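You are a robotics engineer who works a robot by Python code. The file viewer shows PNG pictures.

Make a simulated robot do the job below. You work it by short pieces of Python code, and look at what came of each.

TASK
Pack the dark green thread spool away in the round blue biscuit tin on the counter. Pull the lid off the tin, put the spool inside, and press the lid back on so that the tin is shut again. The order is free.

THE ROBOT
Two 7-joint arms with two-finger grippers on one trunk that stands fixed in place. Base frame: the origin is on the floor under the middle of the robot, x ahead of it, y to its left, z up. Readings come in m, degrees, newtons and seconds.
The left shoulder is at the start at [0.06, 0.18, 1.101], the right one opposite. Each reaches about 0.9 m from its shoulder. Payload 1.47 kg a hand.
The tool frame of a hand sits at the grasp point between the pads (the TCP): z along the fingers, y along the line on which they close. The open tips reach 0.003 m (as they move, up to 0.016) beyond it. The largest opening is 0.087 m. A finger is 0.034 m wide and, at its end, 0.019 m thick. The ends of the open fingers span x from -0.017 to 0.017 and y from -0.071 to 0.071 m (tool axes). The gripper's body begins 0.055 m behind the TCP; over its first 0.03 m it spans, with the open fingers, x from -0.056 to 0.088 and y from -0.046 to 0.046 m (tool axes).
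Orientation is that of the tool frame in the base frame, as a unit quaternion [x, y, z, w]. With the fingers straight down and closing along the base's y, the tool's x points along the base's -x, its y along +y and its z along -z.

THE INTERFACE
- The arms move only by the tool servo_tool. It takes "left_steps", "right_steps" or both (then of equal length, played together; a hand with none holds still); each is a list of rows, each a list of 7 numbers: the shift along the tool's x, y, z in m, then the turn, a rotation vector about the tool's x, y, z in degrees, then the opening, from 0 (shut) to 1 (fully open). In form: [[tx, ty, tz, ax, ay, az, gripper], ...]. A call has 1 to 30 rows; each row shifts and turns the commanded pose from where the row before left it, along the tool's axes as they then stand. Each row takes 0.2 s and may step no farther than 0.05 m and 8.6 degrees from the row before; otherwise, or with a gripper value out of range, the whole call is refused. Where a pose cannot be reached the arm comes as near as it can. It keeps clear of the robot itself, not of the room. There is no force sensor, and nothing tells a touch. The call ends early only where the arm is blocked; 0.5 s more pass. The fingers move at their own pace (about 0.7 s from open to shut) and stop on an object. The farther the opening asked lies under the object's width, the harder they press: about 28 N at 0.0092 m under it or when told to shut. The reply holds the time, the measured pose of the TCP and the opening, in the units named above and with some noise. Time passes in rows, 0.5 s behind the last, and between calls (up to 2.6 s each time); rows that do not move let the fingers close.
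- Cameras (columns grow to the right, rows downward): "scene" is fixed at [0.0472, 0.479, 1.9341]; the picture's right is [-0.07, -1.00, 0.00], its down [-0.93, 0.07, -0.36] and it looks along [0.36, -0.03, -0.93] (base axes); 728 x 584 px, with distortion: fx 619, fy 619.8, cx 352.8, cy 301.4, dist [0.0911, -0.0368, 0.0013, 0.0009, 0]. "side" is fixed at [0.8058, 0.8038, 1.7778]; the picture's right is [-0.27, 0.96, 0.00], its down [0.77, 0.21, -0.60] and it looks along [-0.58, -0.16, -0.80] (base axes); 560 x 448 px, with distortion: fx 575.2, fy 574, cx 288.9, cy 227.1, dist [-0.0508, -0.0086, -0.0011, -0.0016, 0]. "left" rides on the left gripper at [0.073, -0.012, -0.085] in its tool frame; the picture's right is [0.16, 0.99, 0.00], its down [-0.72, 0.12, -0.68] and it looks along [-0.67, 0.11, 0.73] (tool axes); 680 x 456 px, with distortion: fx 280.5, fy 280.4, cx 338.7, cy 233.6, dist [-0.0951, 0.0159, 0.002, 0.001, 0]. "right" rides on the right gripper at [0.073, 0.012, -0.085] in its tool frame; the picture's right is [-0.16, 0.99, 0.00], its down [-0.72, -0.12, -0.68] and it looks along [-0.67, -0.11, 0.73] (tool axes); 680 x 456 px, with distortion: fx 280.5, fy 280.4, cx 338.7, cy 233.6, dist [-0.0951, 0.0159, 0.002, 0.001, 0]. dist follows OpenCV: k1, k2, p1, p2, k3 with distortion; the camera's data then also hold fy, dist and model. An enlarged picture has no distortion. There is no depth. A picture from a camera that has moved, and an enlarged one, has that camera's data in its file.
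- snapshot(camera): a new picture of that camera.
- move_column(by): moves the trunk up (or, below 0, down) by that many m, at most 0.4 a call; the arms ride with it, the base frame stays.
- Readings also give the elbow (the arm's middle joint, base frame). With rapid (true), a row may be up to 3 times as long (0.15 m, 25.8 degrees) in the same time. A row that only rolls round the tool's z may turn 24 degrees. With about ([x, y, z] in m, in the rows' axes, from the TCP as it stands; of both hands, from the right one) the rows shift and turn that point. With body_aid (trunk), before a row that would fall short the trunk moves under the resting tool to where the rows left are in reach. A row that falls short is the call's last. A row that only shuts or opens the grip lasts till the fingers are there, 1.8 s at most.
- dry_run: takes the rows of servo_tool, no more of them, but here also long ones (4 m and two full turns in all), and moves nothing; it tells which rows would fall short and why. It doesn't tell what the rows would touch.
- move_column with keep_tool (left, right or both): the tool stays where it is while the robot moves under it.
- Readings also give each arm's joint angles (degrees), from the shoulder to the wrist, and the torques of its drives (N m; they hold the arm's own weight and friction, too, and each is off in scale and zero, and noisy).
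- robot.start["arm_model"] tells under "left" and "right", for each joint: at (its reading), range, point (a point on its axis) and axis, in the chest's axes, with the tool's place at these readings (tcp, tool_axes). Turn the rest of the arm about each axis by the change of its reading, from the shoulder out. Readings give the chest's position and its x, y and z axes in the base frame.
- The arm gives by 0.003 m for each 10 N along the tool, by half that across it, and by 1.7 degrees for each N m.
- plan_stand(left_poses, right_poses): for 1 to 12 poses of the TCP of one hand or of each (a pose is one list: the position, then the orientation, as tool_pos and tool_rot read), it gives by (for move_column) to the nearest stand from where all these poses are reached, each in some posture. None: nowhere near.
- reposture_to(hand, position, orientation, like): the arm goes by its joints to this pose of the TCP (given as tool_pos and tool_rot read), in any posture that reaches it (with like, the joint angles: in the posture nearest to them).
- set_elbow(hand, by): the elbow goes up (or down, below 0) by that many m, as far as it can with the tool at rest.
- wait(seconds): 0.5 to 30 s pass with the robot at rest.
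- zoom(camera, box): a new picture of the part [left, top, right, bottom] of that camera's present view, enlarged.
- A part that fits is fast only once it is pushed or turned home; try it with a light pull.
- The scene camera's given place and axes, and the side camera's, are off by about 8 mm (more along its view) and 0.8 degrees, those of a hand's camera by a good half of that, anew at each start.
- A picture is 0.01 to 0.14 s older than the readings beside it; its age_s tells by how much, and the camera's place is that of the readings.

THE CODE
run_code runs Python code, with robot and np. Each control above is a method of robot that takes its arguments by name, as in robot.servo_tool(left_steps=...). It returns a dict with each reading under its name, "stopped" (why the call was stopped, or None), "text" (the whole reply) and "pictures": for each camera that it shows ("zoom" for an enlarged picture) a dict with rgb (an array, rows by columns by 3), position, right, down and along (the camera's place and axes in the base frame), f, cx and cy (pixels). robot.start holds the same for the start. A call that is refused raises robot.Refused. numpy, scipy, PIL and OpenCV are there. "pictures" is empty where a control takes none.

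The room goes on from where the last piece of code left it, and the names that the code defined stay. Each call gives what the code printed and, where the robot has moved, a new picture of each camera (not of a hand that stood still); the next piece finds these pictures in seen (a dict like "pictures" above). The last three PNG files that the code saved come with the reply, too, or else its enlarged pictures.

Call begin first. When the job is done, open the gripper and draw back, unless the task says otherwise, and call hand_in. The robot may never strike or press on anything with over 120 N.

Request:
begin()

```text
The code runs in /workdir/runs/start0.
clock: 0.0
left_tool_pos: [0.3637, 0.5371, 1.1787]
left_tool_rot: [0.002, 1.0, 0.0, 0.0]
left_finger_gap: 0.0871
left_joint angles: [31.5, 2.3, -7.6, 91.6, -15.8, 73.8, -36.3]
left_joint torques: [-2.63, -12.93, 2.3, -8.3, 0.16, 0.06, -0.04]
left_elbow: [0.1013, 0.3339, 1.43]
right_tool_pos: [0.5487, 0.0423, 1.2259]
right_tool_rot: [-0.001, 1.0, 0.0, -0.001]
right_finger_gap: 0.0872
right_joint angles: [-30.9, 36.9, 3.9, 67.4, -18.8, 87.6, 37.0]
right_joint torques: [-6.91, -17.74, 3.11, -7.84, -0.15, -0.05, -0.06]
right_elbow: [0.2704, -0.1474, 1.3984]
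trunk travel left (down, up): [-0.1, 0.13]
chest position: [0.0299, -0.0004, 1.1001]
chest axes: [[1.0, -0.0004, 0.0], [0.0004, 1.0, 0.0], [0.0, 0.0, 1.0]]
at 0 s; pictures: scene, right, left, side
```

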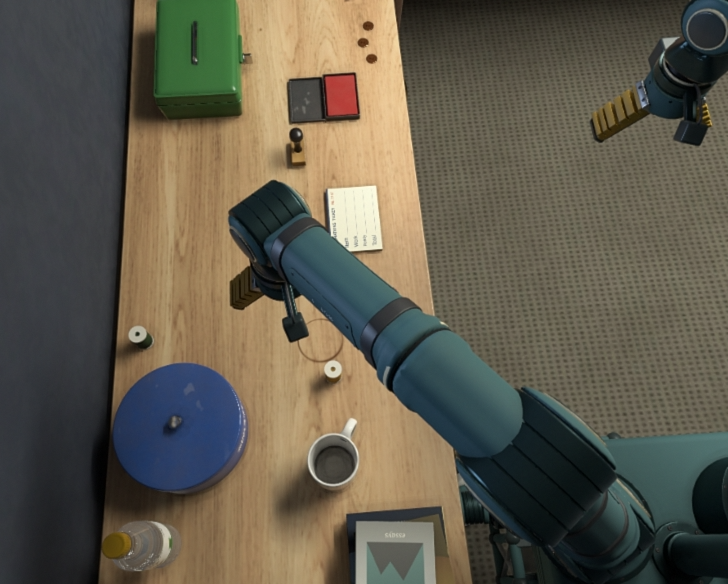

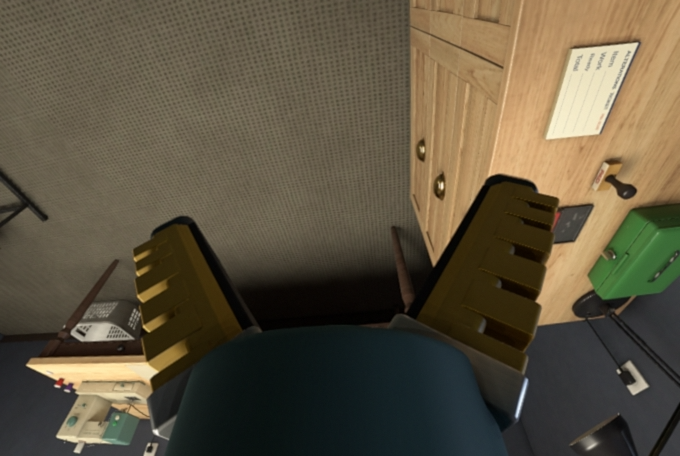

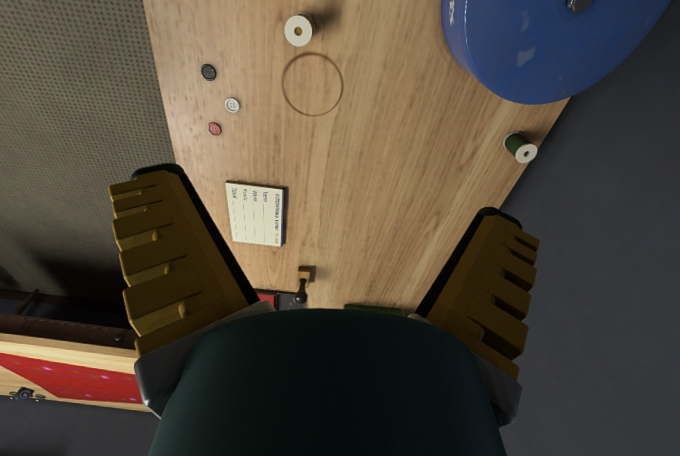

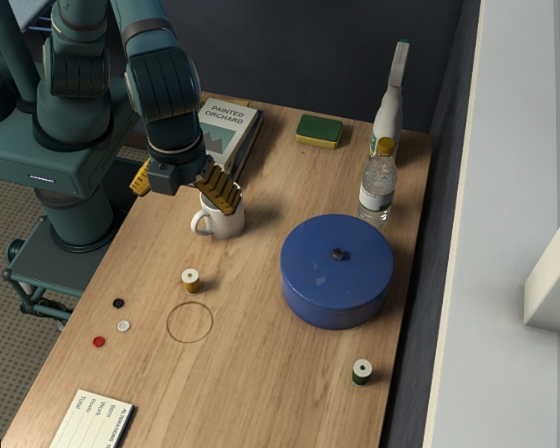

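```python
print(robot.start.keys())
for k,v in robot.start['pictures'].items():
    print(k,{a:(b if a!='rgb' else b.shape) for a,b in v.items()})
print(robot.start['arm_model'])
r=robot.zoom(camera='side',box=[260,190,420,400]); Z1=r['pictures']['zoom']
r=robot.zoom(camera='scene',box=[90,310,290,510]); Z2=r['pictures']['zoom']
r=robot.zoom(camera='left',box=[420,0,680,190]); Z3=r['pictures']['zoom']
print({a:(b if a!='rgb' else b.shape) for a,b in Z1.items()})
```

```text
dict_keys(['stopped', 'text', 'clock', 'left_tool_pos', 'left_tool_rot', 'left_finger_gap', 'left_joint angles', 'left_joint torques', 'left_elbow', 'right_tool_pos', 'right_tool_rot', 'right_finger_gap', 'right_joint angles', 'right_joint torques', 'right_elbow', 'trunk travel left (down, up)', 'chest position', 'chest axes', 'pictures', 'arm_model'])
scene {'position': array([0.0472, 0.479 , 1.9341]), 'right': array([-0.0718, -0.9974,  0.    ]), 'down': array([-0.9292,  0.0669, -0.3636]), 'along': array([ 0.3626, -0.0261, -0.9316]), 'f': 619.0, 'cx': 352.8, 'cy': 301.4, 'fy': 619.8, 'dist': array([ 0.0911, -0.0368,  0.0013,  0.0009,  0.    ]), 'model': 'radial', 'age_s': 0.05, 'rgb': (584, 728, 3)}
right {'position': array([0.4755, 0.0555, 1.3116]), 'right': array([0.1596, 0.9872, 0.001 ]), 'down': array([ 0.7229, -0.1176,  0.6808]), 'along': array([ 0.6722, -0.108 , -0.7324]), 'f': 280.5, 'cx': 338.7, 'cy': 233.6, 'fy': 280.4, 'dist': array([-0.0951,  0.0159,  0.002 ,  0.001 ,  0.    ]), 'model': 'radial', 'age_s': 0.04, 'rgb': (456, 680, 3)}
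left {'position': array([0.2903, 0.5255, 1.2643]), 'right': array([-1.572e-01,  9.876e-01, -3.000e-04]), 'down': array([0.7234, 0.1153, 0.6807]), 'along': array([ 0.6723,  0.1068, -0.7325]), 'f': 280.5, 'cx': 338.7, 'cy': 233.6, 'fy': 280.4, 'dist': array([-0.0951,  0.0159,  0.002 ,  0.001 ,  0.    ]), 'model': 'radial', 'age_s': 0.019, 'rgb': (456, 680, 3)}
side {'position': array([0.8058, 0.8038, 1.7778]), 'right': array([-0.2662,  0.9639,  0.    ]), 'down': array([ 0.7734,  0.2136, -0.5969]), 'along': array([-0.5754, -0.1589, -0.8023]), 'f': 575.2, 'cx': 288.9, 'cy': 227.1, 'fy': 574.0, 'dist': array([-0.0508, -0.0086, -0.0011, -0.0016,  0.    ]), 'model': 'radial', 'age_s': 0.034, 'rgb': (448, 560, 3)}
{'left': {'at': [31.51, 2.26, -7.56, 91.57, -15.79, 73.85, -36.29], 'range': [[-129.0, 129.0], [-84.0, 118.0], [-147.0, 147.0], [2.0, 147.0], [-164.0, 164.0], [-115.0, 115.0], [-172.0, 172.0]], 'point': [[0.03, 0.1229, -0.1556], [0.03, 0.1797, 0.0], [0.0337, 0.2192, 0.1017], [0.0713, 0.3332, 0.3296], [0.1567, 0.4084, 0.3344], [0.3336, 0.5382, 0.2708], [0.3336, 0.5382, 0.2008]], 'axis': [[0.0, 0.3429, 0.9394], [-0.5226, 0.8009, -0.2924], [-0.0336, -0.362, -0.9316], [-0.6302, 0.7312, -0.2614], [-0.7745, -0.5681, 0.2782], [-0.5914, 0.8064, 0.0001], [0.0, -0.0001, 1.0]], 'slides': [False, False, False, False, False, False, False], 'tcp': [0.3336, 0.5382, 0.0784], 'tool_axes': [[-1.0, 0.0005, 0.0], [0.0005, 1.0, 0.0001], [0.0, 0.0001, -1.0]]}, 'right': {'at': [-30.86, 36.89, 3.92, 67.44, -18.83, 87.55, 37.02], 'range': [[-129.0, 129.0], [-84.0, 118.0], [-147.0, 147.0], [2.0, 147.0], [-164.0, 164.0], [-115.0, 115.0], [-172.0, 172.0]], 'point': [[0.03, -0.1229, -0.1556], [0.03, -0.1797, 0.0], [0.0863, -0.1781, 0.0936], [0.242, -0.1501, 0.2968], [0.3363, -0.0942, 0.3277], [0.5185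, 0.0432, 0.318], [0.5185, 0.0432, 0.248]], 'axis': [[0.0, 0.3429, -0.9394], [-0.5129, 0.8064, 0.2944], [0.5153, 0.015, 0.8569], [-0.5587, 0.7641, 0.3226], [0.7979, 0.6013, -0.0426], [-0.6019, 0.7986, 0.0002], [-0.0001, 0.0002, -1.0]], 'slides': [False, False, False, False, False, False, False], 'tcp': [0.5185, 0.0433, 0.1256], 'tool_axes': [[-1.0, 0.0003, 0.0001], [0.0003, 1.0, 0.0002], [-0.0001, 0.0002, -1.0]]}}
{'position': array([0.8058, 0.8038, 1.7778]), 'right': array([-0.2662,  0.9639,  0.    ]), 'down': array([ 0.7734,  0.2136, -0.5969]), 'along': array([-0.5754, -0.1589, -0.8023]), 'f': 1207.4, 'cx': 171.3, 'cy': 78.1, 'age_s': 0.034, 'rgb': (445, 560, 3)}
at 0 s; pictures: 002_zoom.png, 003_zoom.png, 004_zoom.png
```

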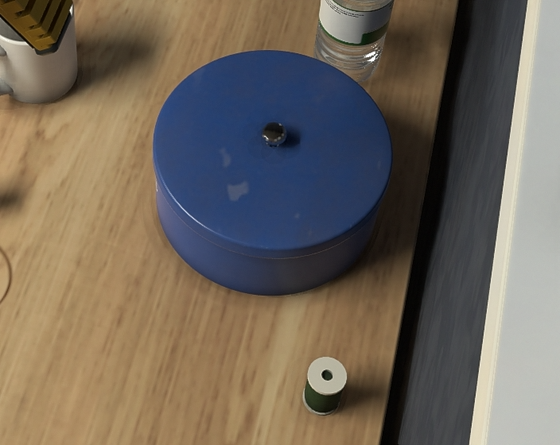

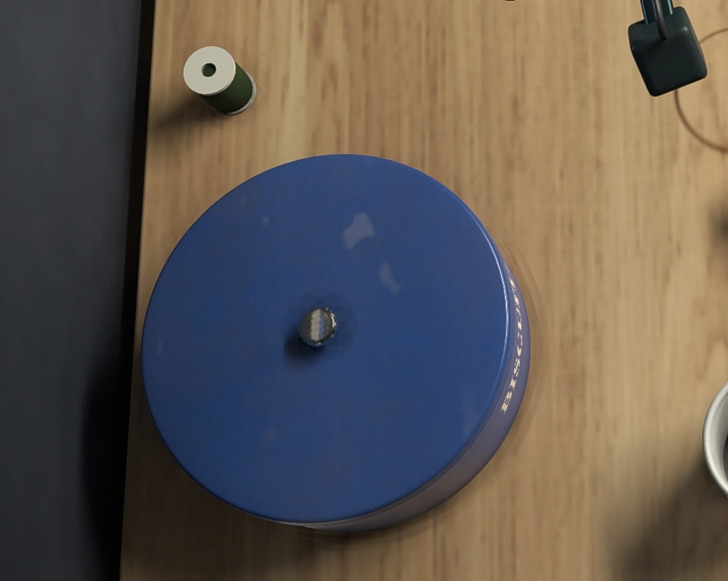

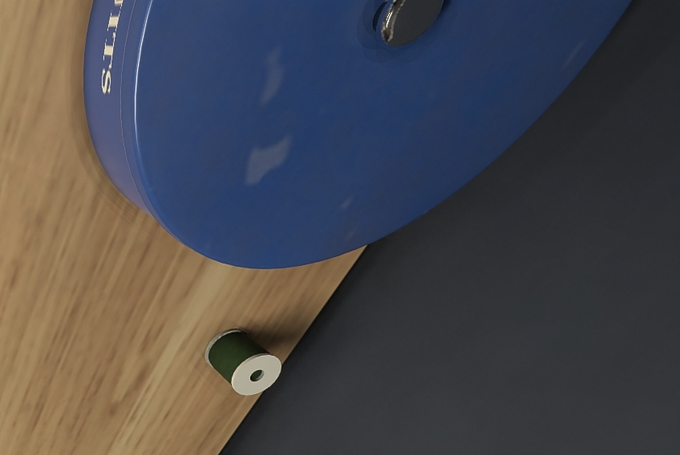

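```python
import cv2
from scipy.spatial.transform import Rotation as Rot
from PIL import Image
def K(p): return np.array([[p['f'],0,p['cx']],[0,p.get('fy',p['f']),p['cy']],[0,0,1.]])
def ray(p,uv):
    d=p.get('dist',None)
    d=np.zeros(5) if d is None else np.array(d,float)
    xy=cv2.undistortPointsIter(np.array([[uv]],float),K(p),d,None,None,(3,100,1e-9))[0,0]
    v=xy[0]*np.array(p['right'])+xy[1]*np.array(p['down'])+np.array(p['along'])
    return np.array(p['position'],float),v/np.linalg.norm(v)
def proj(p,X):
    X=np.atleast_2d(X)-np.array(p['position'])
    R=np.array([p['right'],p['down'],p['along']])
    c=X@R.T
    d=p.get('dist',None)
    d=np.zeros(5) if d is None else np.array(d,float)
    return cv2.projectPoints(c.reshape(-1,1,3).astype(float),np.zeros(3),np.zeros(3),K(p),d)[0].reshape(-1,2)
def tri(*obs):
    A=np.zeros((3,3));b=np.zeros(3);rs=[]
    for p,uv in obs:
        o,v=ray(p,uv);M=np.eye(3)-np.outer(v,v);A+=M;b+=M@o;rs.append((o,M))
    X=np.linalg.solve(A,b)
    return X.round(4),[round(float(np.linalg.norm(M@(X-o))),4) for o,M in rs]
def onz(p,uv,z):
    o,v=ray(p,uv);return (o+v*(z-o[2])/v[2]).round(4)
P0=robot.start['pictures']
print('spool top',tri((Z1,(327,375)),(Z2,(209,69)),(Z3,(257,376))))
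print('knob',tri((Z1,(274,131)),(Z2,(317,326))))
print('yellow top',tri((P0['scene'],(333,370)),(P0['side'],(190,275)),(P0['left'],(298,30))))
print('ring',tri((P0['scene'],(320.5,339.5)),(P0['side'],(189.5,322)),(P0['left'],(312,84))))
for n,a,b in [('blackb',(118,303),(208,72)),('whiteb',(123,326),(232,104)),('red',(98.5,341.5),(214.5,129))]:
    print(n,tri((P0['side'],a),(P0['left'],b)))
print('cap',tri((P0['scene'],(116,545)),(P0['side'],(386,143))))
print('spot',tri((Z1,(237,190)),(Z2,(358,230)),(Z3,(267,160))))
```

```text
spool top (array([0.4192, 0.823 , 0.9036]), [0.0027, 0.0057, 0.0039])
knob (array([0.2469, 0.74  , 0.9594]), [0.0033, 0.0033])
yellow top (array([0.3281, 0.4895, 0.9028]), [0.0043, 0.0009, 0.0034])
ring (array([0.3963, 0.5088, 0.8592]), [0.0041, 0.0013, 0.0031])
blackb (array([0.3976, 0.3685, 0.8624]), [0.0011, 0.0011])
whiteb (array([0.4372, 0.3971, 0.8611]), [0.0006, 0.0006])
red (array([0.4771, 0.369 , 0.863 ]), [0.0011, 0.0011])
cap (array([0.0745, 0.7787, 1.0671]), [0.002, 0.002])
spot (array([0.3032, 0.7225, 0.946 ]), [0.0027, 0.0045, 0.0029])
at 0 s; pictures: none, as the robot has not moved
```

```python
for uv in [(134,0),(124,200),(113,380),(99,583),(397,0),(420,230),(466,583)]:
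    print('scene',uv,onz(P0['scene'],uv,0.86))
for uv in [(431,135),(405,310),(380,447),(205,93),(0,435)]:
    print('side',uv,onz(P0['side'],uv,0.86))
for uv in [(572,97),(500,208)]:
    print('left',uv,onz(P0['left'],uv,0.86))
def circ(P):
    P=np.array(P)[:,:2];A=np.c_[2*P,np.ones(len(P))];s=np.linalg.lstsq(A,(P**2).sum(1),rcond=None)[0]
    r=np.sqrt(s[2]+s[0]**2+s[1]**2);return s[:2].round(4),round(r,4),round(np.std(np.linalg.norm(P-s[:2],axis=1)),4)
for z in [0.93,0.94,0.95]:
    print(z,circ([onz(Z2,uv,z) for uv in [(345,154),(142,355),(200,215),(450,192),(508,320),(300,522),(190,470),(440,480)]]),
      circ([onz(Z1,uv,z) for uv in [(272,50),(153,148),(392,155),(275,250),(190,78),(355,80),(190,222),(360,222)]]))
print('mug',tri((P0['scene'],(333,459)),(P0['side'],(222,196))))
Image.fromarray(P0['side']['rgb']).resize((1120,896),Image.LANCZOS).save('a.png')
Image.fromarray(P0['scene']['rgb']).resize((1456,1168),Image.LANCZOS).save('b.png')
```

```text
scene (134, 0) [1.2198 0.8842 0.86  ]
scene (124, 200) [0.7107 0.8818 0.86  ]
scene (113, 380) [0.3484 0.8788 0.86  ]
scene (99, 583) [0.0285 0.8739 0.86  ]
scene (397, 0) [1.1834 0.2978 0.86  ]
scene (420, 230) [0.6045 0.3078 0.86  ]
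scene (466, 583) [-0.0154  0.3072  0.86  ]
side (431, 135) [-0.1901  0.8638  0.86  ]
side (405, 310) [0.2718 0.8736 0.86  ]
side (380, 447) [0.523  0.8734 0.86  ]
side (205, 93) [-0.1884  0.3192  0.86  ]
side (0, 435) [0.6689 0.2894 0.86  ]
left (572, 97) [0.3425 0.8729 0.86  ]
left (500, 208) [0.549  0.8712 0.86  ]
0.93 (array([0.2481, 0.7453]), np.float64(0.1009), np.float64(0.0016)) (array([0.2425, 0.7366]), np.float64(0.1004), np.float64(0.0012))
0.94 (array([0.246 , 0.7426]), np.float64(0.0999), np.float64(0.0016)) (array([0.2491, 0.7374]), np.float64(0.0992), np.float64(0.0012))
0.95 (array([0.244, 0.74 ]), np.float64(0.0989), np.float64(0.0016)) (array([0.2558, 0.7381]), np.float64(0.098), np.float64(0.0012))
mug (array([0.1731, 0.4999, 0.9474]), [0.0009, 0.0009])
at 0 s; pictures: a.png, b.png
```

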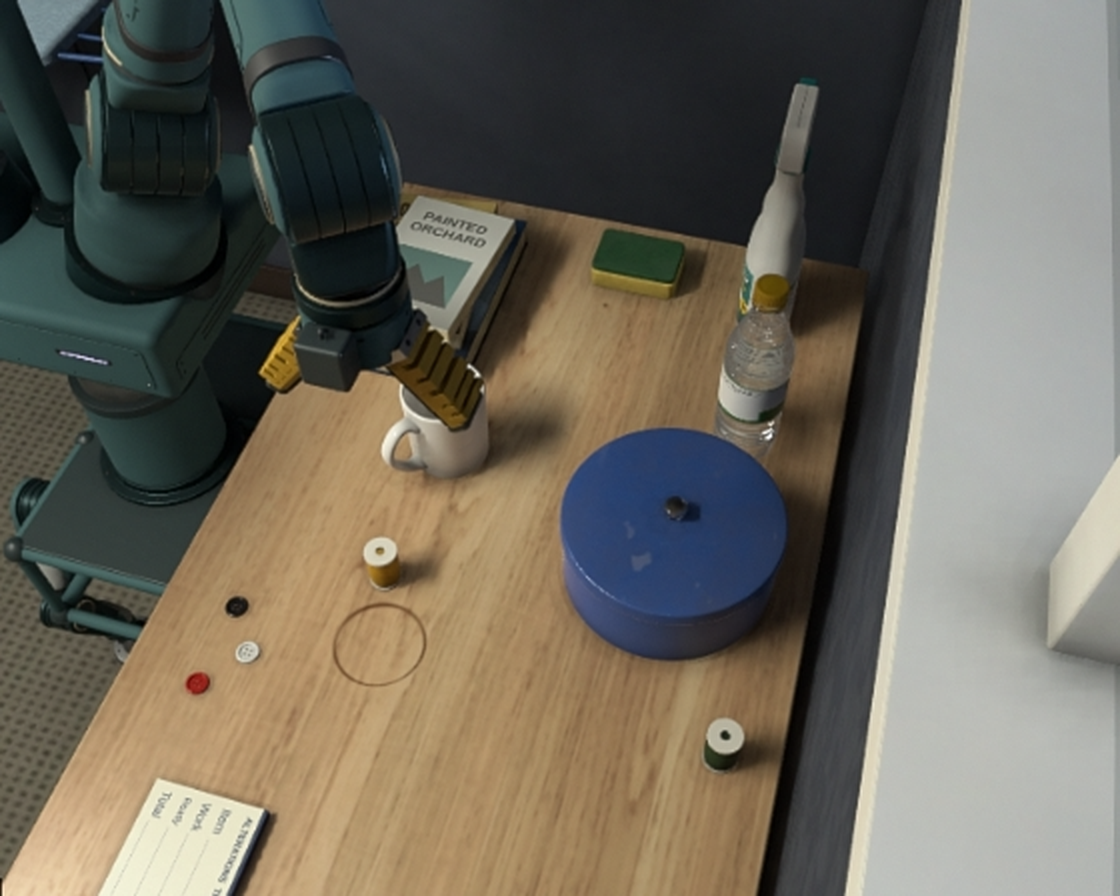

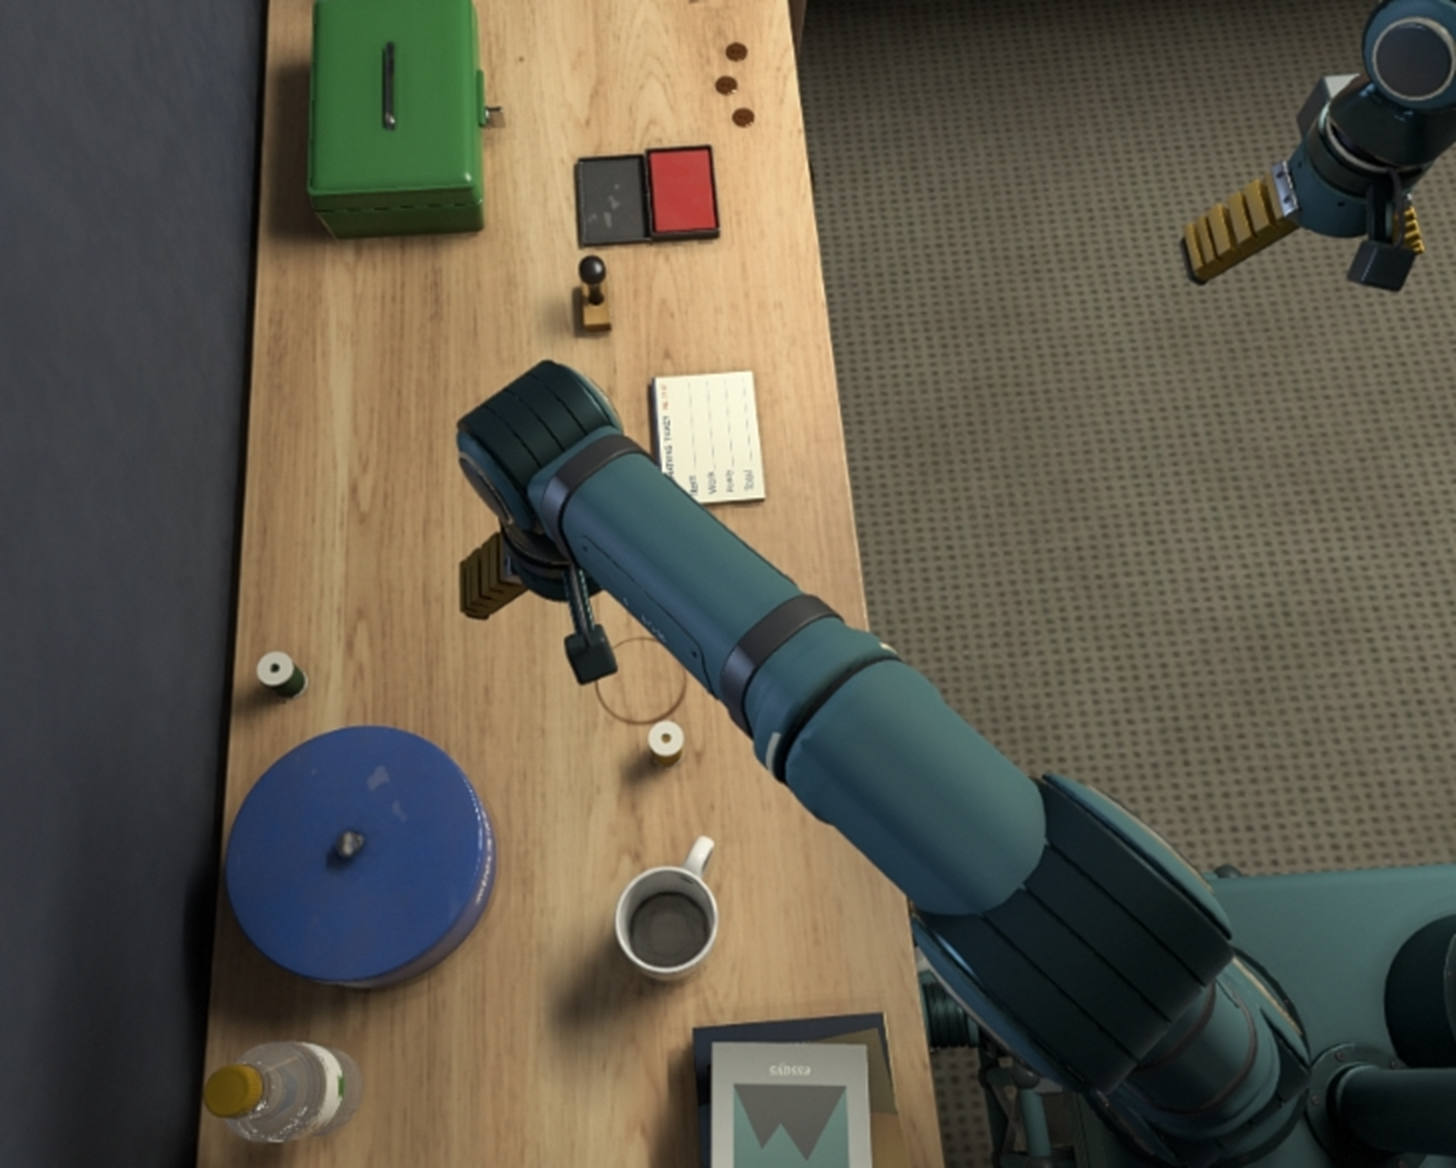

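```python
S=dict(robot.start)
def upd(r):
    for k,v in r.items():
        if k!='pictures': S[k]=v
    if r.get('stopped'): print('STOPPED',r['stopped'])
    return r
def pose(h): return np.array(S[h+'_tool_pos'],float),Rot.from_quat(S[h+'_tool_rot'])
G={'left':1.0,'right':1.0}
def Rdown(yaw,tilt=0,roll=0):
    # yaw: direction (deg) in which the hand camera looks; tilt: fingers lean forward along that direction
    return Rot.from_euler('z',yaw,degrees=True)*Rot.from_euler('y',-tilt,degrees=True)*Rot.from_euler('x',roll,degrees=True)*Rot.from_quat([0,1,0,0])
def mkrows(p0,R0,p1,R1,g,step=0.03,ang=7,n=None):
    p1=np.array(p1,float);rv=(R0.inv()*R1).as_rotvec()
    if n is None: n=max(1,int(np.ceil(np.linalg.norm(p1-p0)/step)),int(np.ceil(np.degrees(np.linalg.norm(rv))/ang)))
    rows=[];R=R0
    for i in range(n):
        rows.append([*map(float,R.inv().apply((p1-p0)/n)),*map(float,np.degrees(rv/n)),float(g)])
        R=R*Rot.from_rotvec(rv/n)
    return rows
def show(h):
    p,R=pose(h);print(h,p.round(4),'z',R.apply([0,0,1]).round(3),'x',R.apply([1,0,0]).round(3),'gap',S[h+'_finger_gap'],'q',S[h+'_joint angles'],'tau',S[h+'_joint torques'],'elb',S[h+'_elbow'])
def go(h,p=None,R=None,g=None,step=0.03,ang=7,quiet=False,**kw):
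    p0,R0=pose(h)
    if g is not None: G[h]=g
    rows=mkrows(p0,R0,p0 if p is None else p,R0 if R is None else R,G[h],step,ang)
    for i in range(0,len(rows),30):
        r=upd(robot.servo_tool(**{h+'_steps':rows[i:i+30]},**kw))
        if r.get('stopped'): break
    if not quiet: show(h)
    return r
def rel(h,d,step=0.01,quiet=False):
    p0,R0=pose(h);return go(h,p0+np.array(d),R0,step=step,quiet=quiet)
def grip(h,g,n=3):
    G[h]=g;r=upd(robot.servo_tool(**{h+'_steps':[[0,0,0,0,0,0,float(g)]]*n}));show(h);return r
def dry(h,p,R):
    p0,R0=pose(h);r=robot.dry_run(**{h+'_steps':mkrows(p0,R0,p,R,G[h],n=10)});print(r['text'])
def snap(c): return robot.snapshot(camera=c)['pictures'][c]
def zoom(c,box): return robot.zoom(camera=c,box=[int(b) for b in box])['pictures']['zoom']
print(Rdown(90,30).apply([0,0,1]),Rdown(90,0).apply([1,0,0]))
for uv in [(482,2),(455,220),(425,445),(525,285),(525,323)]:
    o,v=ray(P0['side'],uv);print(uv,[(o+v*(y-o[1])/v[1]).round(3) for y in (0.86,0.88)])
dry('left',[0.33,0.58,1.10],Rdown(90))
r=go('left',[0.33,0.58,1.12],Rdown(90))
print(r['text'])
```

```text
[ 1.11022302e-16  5.00000000e-01 -8.66025404e-01] [-2.22044605e-16 -1.00000000e+00  0.00000000e+00]
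(482, 2) [array([0.162, 0.86 , 1.404]), array([-0.067,  0.88 ,  1.272])]
(455, 220) [array([0.491, 0.86 , 1.401]), array([0.38 , 0.88 , 1.266])]
(425, 445) [array([0.681, 0.86 , 1.402]), array([0.637, 0.88 , 1.269])]
(525, 285) [array([0.676, 0.86 , 1.594]), array([0.63 , 0.88 , 1.528])]
(525, 323) [array([0.694, 0.86 , 1.595]), array([0.654, 0.88 , 1.53 ])]
every row is in reach
left [0.3305 0.5797 1.1201] z [ 0.001  0.001 -1.   ] x [ 0.006 -1.    -0.001] gap 0.0871 q [33.6, 5.1, -16.0, 95.2, -12.8, 64.8, 45.0] tau [-2.05, -12.89, 1.37, -8.18, 0.19, 0.1, -0.04] elb [0.1053, 0.3448, 1.4231]
clock: 3.2
left_tool_pos: [0.3305, 0.5797, 1.1201]
left_tool_rot: [0.709, -0.705, 0.0, -0.001]
left_finger_gap: 0.0871
left_joint angles: [33.6, 5.1, -16.0, 95.2, -12.8, 64.8, 45.0]
left_joint torques: [-2.05, -12.89, 1.37, -8.18, 0.19, 0.1, -0.04]
left_elbow: [0.1053, 0.3448, 1.4231]
right_tool_pos: [0.5485, 0.0421, 1.2261]
right_tool_rot: [-0.001, 1.0, 0.0, -0.001]
right_finger_gap: 0.0872
right_joint angles: [-30.8, 36.9, 3.9, 67.5, -18.8, 87.5, 37.0]
right_joint torques: [-7.0, -17.64, 3.11, -8.01, -0.13, -0.05, -0.08]
right_elbow: [0.273, -0.1466, 1.3964]
left joints allow a turn about the tool's z of: [220.0, -130.0]
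trunk travel left (down, up): [-0.1, 0.13]
chest position: [0.0297, -0.0006, 1.1001]
chest axes: [[1.0, 0.0, 0.0002], [0.0, 1.0, 0.0003], [-0.0002, -0.0003, 1.0]]
at 3 s; pictures: scene, left, side
```

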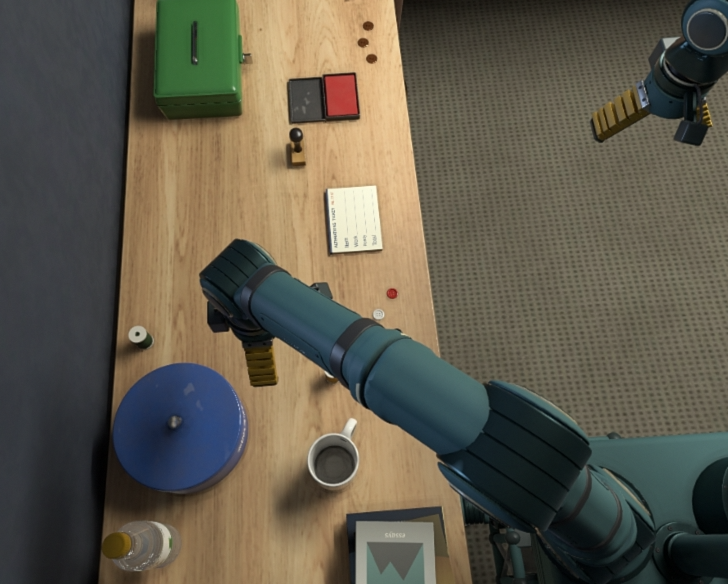

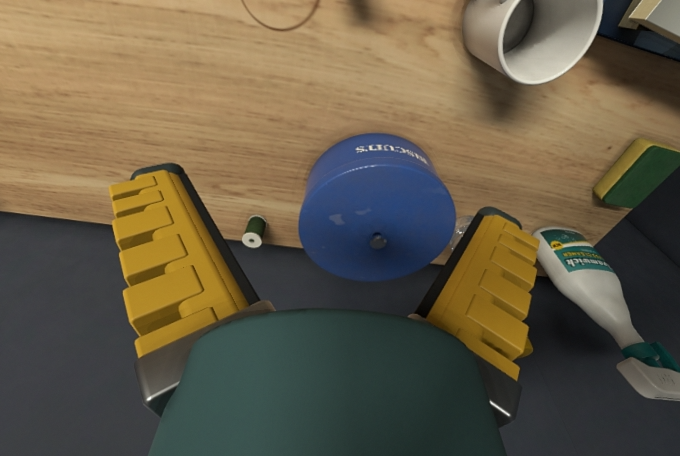

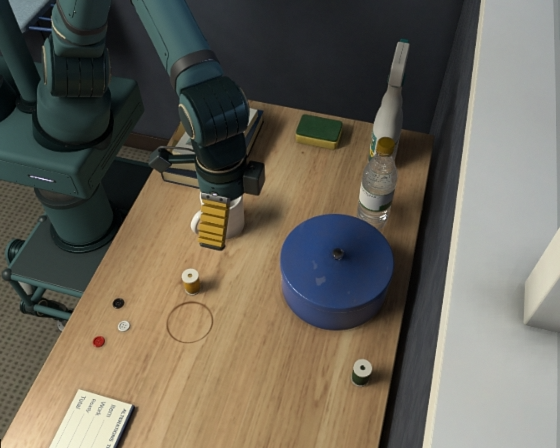

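```python
V1=zoom('left',[230,120,470,290])
go('left',[0.27,0.64,1.02],Rdown(90,10))
V2f=snap('left')
print(proj(V2f,[[0.246,0.74,0.95]]))
u,v=proj(V2f,[[0.246,0.74,0.95]])[0]
V2=zoom('left',[u-60,v-40,u+60,v+40])
V2b=zoom('left',[u-150,v-170,u+150,v+60])
```

```text
left [0.2686 0.6412 1.0212] z [ 0.001  0.168 -0.986] x [ 0.    -0.986 -0.168] gap 0.0871 q [41.3, 10.3, -21.7, 104.2, -14.9, 40.7, 37.3] tau [-2.69, -15.32, 0.55, -7.28, -0.02, -0.19, -0.03] elb [0.1278, 0.3703, 1.4059]
[[349.14931183 235.6452031 ]]
at 5 s; pictures: scene, left, side, 008_zoom.png, 011_zoom.png, 012_zoom.png
```

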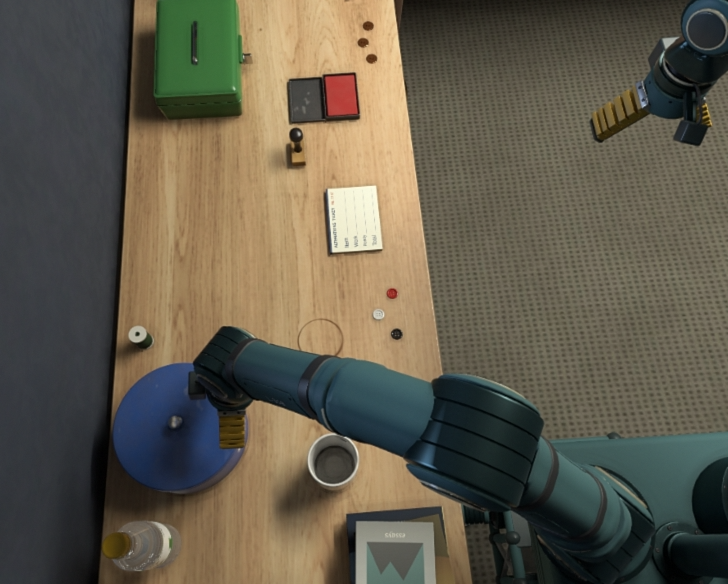

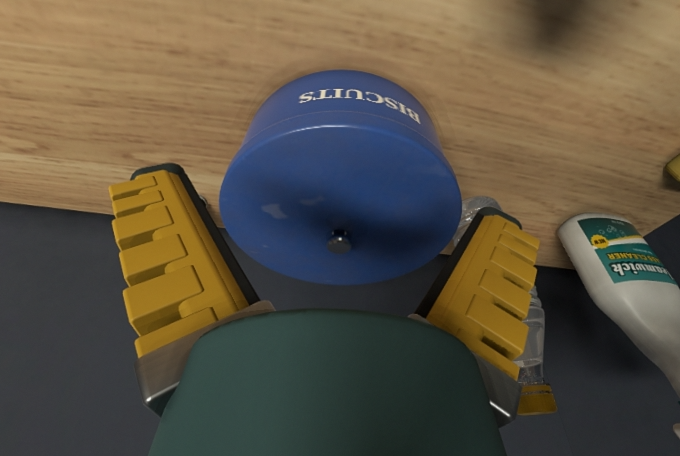

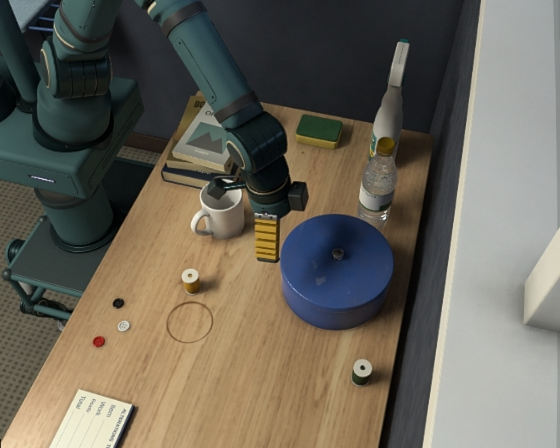

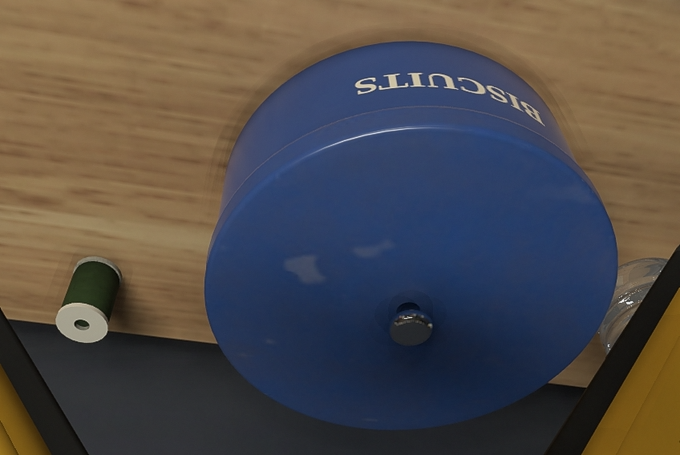

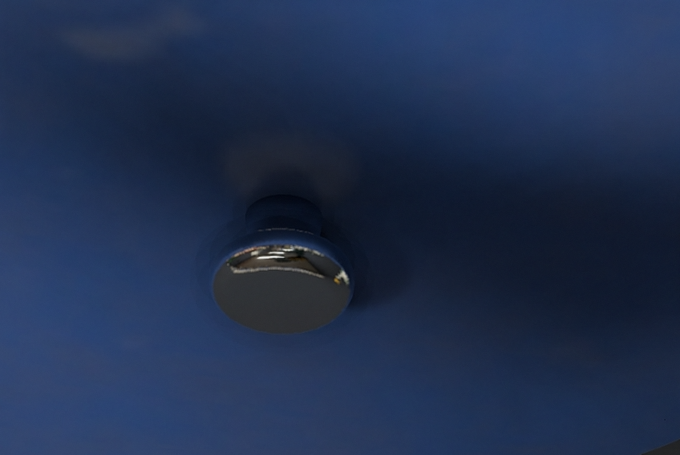

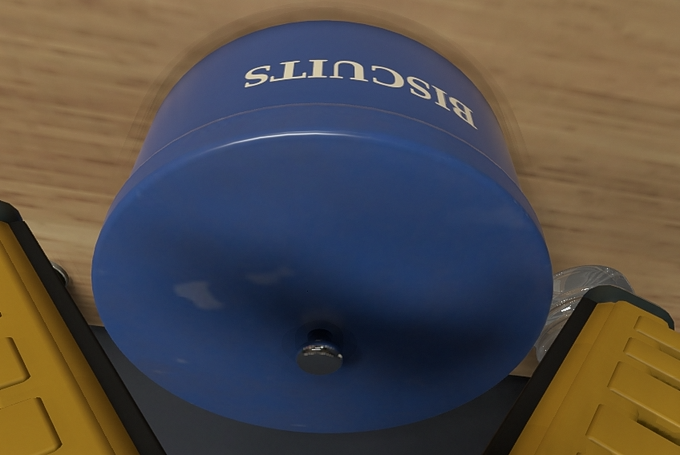

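```python
print('knob top',tri((V1,(411,331)),(V2,(283,293))), tri((V1,(411,331)),(V2,(283,293)),(Z1,(274,131)),(Z2,(317,326))))
print('spot',tri((V1,(305,268)),(V2b,(197,294))))
print('spool',tri((V1,(82,324)),(Z3,(257,376))))
for z in (0.93,0.935,0.94,0.945):
    print(z,circ([onz(V1,uv,z) for uv in [(205,290),(617,270),(400,430),(260,388),(540,388),(400,128)]]),circ([onz(V2b,uv,z) for uv in [(92,275),(552,285),(330,433),(160,385),(490,390),(310,133)]]))
for z in (0.915,0.92,0.925):
    print('skirt',z,circ([onz(V1,uv,z) for uv in [(400,107),(300,135),(520,126),(250,178)]]),circ([onz(V2b,uv,z) for uv in [(310,103),(200,125),(440,128),(145,165),(505,175)]]))
print('base',circ([onz(V2b,uv,0.86) for uv in [(325,20),(230,43),(420,43),(170,95),(480,95)]]))
k=tri((V1,(411,331)),(V2,(283,293)))[0]
print('knob dia',np.linalg.norm(onz(V2,(212,288),k[2])-onz(V2,(354,290),k[2])), np.linalg.norm(onz(V2,(245,215),0.94)-onz(V2,(323,215),0.94)))
print('stem base',onz(V2,(284,195),0.937))
print('spool dia',np.linalg.norm(onz(V1,(56,322),0.903)-onz(V1,(108,325),0.903)), onz(V1,(82,324),0.903), onz(V1,(98,272),0.86))
for p,R in [([0.27,0.635,0.90],Rdown(110,70)),([0.27,0.635,0.92],Rdown(100,45)),([0.30,0.64,0.92],Rdown(110,60))]:
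    print(robot.plan_stand(right_poses=[[*p,*map(float,R.as_quat())]])['text'])
```

```text
knob top (array([0.2549, 0.7358, 0.9654]), [0.0001, 0.0001]) (array([0.2507, 0.7405, 0.9611]), [0.0024, 0.0035, 0.0034, 0.0056])
spot (array([0.3084, 0.7165, 0.9527]), [0.0001, 0.0001])
spool (array([0.425 , 0.8262, 0.8978]), [0.0002, 0.0002])
0.93 (array([0.2479, 0.7521]), np.float64(0.1047), np.float64(0.0007)) (array([0.2514, 0.7601]), np.float64(0.1097), np.float64(0.0004))
0.935 (array([0.2496, 0.7477]), np.float64(0.1028), np.float64(0.0007)) (array([0.2523, 0.7537]), np.float64(0.1064), np.float64(0.0004))
0.94 (array([0.2513, 0.7433]), np.float64(0.1008), np.float64(0.0007)) (array([0.2532, 0.7474]), np.float64(0.103), np.float64(0.0004))
0.945 (array([0.253 , 0.7388]), np.float64(0.099), np.float64(0.0007)) (array([0.2541, 0.7411]), np.float64(0.0997), np.float64(0.0004))
skirt 0.915 (array([0.2516, 0.7453]), np.float64(0.0991), np.float64(0.0005)) (array([0.2529, 0.753 ]), np.float64(0.1052), np.float64(0.0003))
skirt 0.92 (array([0.253 , 0.7415]), np.float64(0.0977), np.float64(0.0005)) (array([0.2536, 0.7479]), np.float64(0.1026), np.float64(0.0003))
skirt 0.925 (array([0.2545, 0.7374]), np.float64(0.096), np.float64(0.0005)) (array([0.2544, 0.7422]), np.float64(0.0996), np.float64(0.0003))
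base (array([0.2548, 0.7382]), np.float64(0.0956), np.float64(0.0001))
knob dia 0.019991248085099673 0.012433824833895624
stem base [0.2535 0.749  0.937 ]
spool dia 0.02999616642172794 [0.4238 0.821  0.903 ] [0.4235 0.8175 0.86  ]
by: None
by: None
by: None
at 5 s; pictures: scene, side
```

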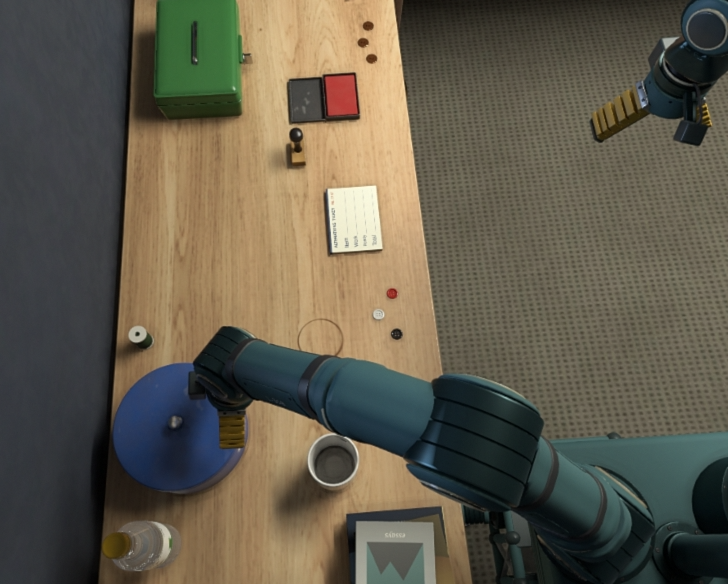

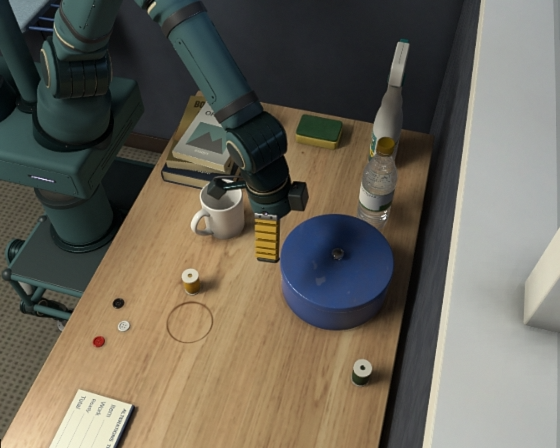

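```python
CV=[]
tiles=[]
kn=np.array([0.254,0.738,0.964])
for yaw,p in [(90,[0.254,0.725,1.02]),(135,[0.262,0.728,1.02]),(45,[0.246,0.728,1.02]),(0,[0.245,0.735,1.03])]:
    go('left',p,Rdown(yaw),ang=8)
    f=snap('left');u,v=proj(f,[kn])[0]
    z=zoom('left',[u-60,v-40,u+60,v+40])
    CV.append(dict(full=f,z=z,pose=pose('left')))
    tiles.append(z['rgb'])
print([t.shape for t in tiles])
Image.fromarray(np.vstack([np.hstack(tiles[:2]),np.hstack(tiles[2:])])).save('a.png')
fs=[c['full']['rgb'] for c in CV]
Image.fromarray(np.vstack([np.hstack(fs[:2]),np.hstack(fs[2:])])).save('b.png')
```

```text
left [0.2554 0.7248 1.0212] z [-0.001  0.004 -1.   ] x [-0.    -1.    -0.004] gap 0.0871 q [54.0, 23.5, -19.6, 78.6, 1.2, 59.9, 18.8] tau [-2.15, -19.25, -0.26, -8.04, 0.18, 0.11, -0.06] elb [0.1557, 0.4326, 1.3483]
left [0.2632 0.7286 1.0181] z [-0.003 -0.001 -1.   ] x [ 0.708 -0.706 -0.001] gap 0.0871 q [47.9, 26.0, -28.6, 76.8, 6.7, 60.9, 60.9] tau [-2.69, -19.39, -1.06, -8.08, 0.15, 0.09, -0.09] elb [0.1685, 0.4298, 1.3413]
left [0.2452 0.7288 1.0212] z [ 0.001  0.003 -1.   ] x [-0.711 -0.703 -0.003] gap 0.0871 q [62.1, 22.4, -9.5, 79.1, -3.6, 59.6, -24.3] tau [-1.57, -20.39, 0.45, -8.42, 0.04, 0.17, -0.07] elb [0.1364, 0.4385, 1.3493]
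left [0.2442 0.735  1.0296] z [ 0.002 -0.004 -1.   ] x [-1.     0.002 -0.002] gap 0.0871 q [67.8, 22.9, -1.9, 76.1, -6.9, 62.5, -67.2] tau [-1.93, -20.59, 0.63, -8.23, 0.26, 0.08, -0.01] elb [0.1257, 0.4419, 1.3441]
[(455, 680, 3), (455, 680, 3), (455, 680, 3), (455, 680, 3)]
at 12 s; pictures: scene, left, side, a.png, b.png
```

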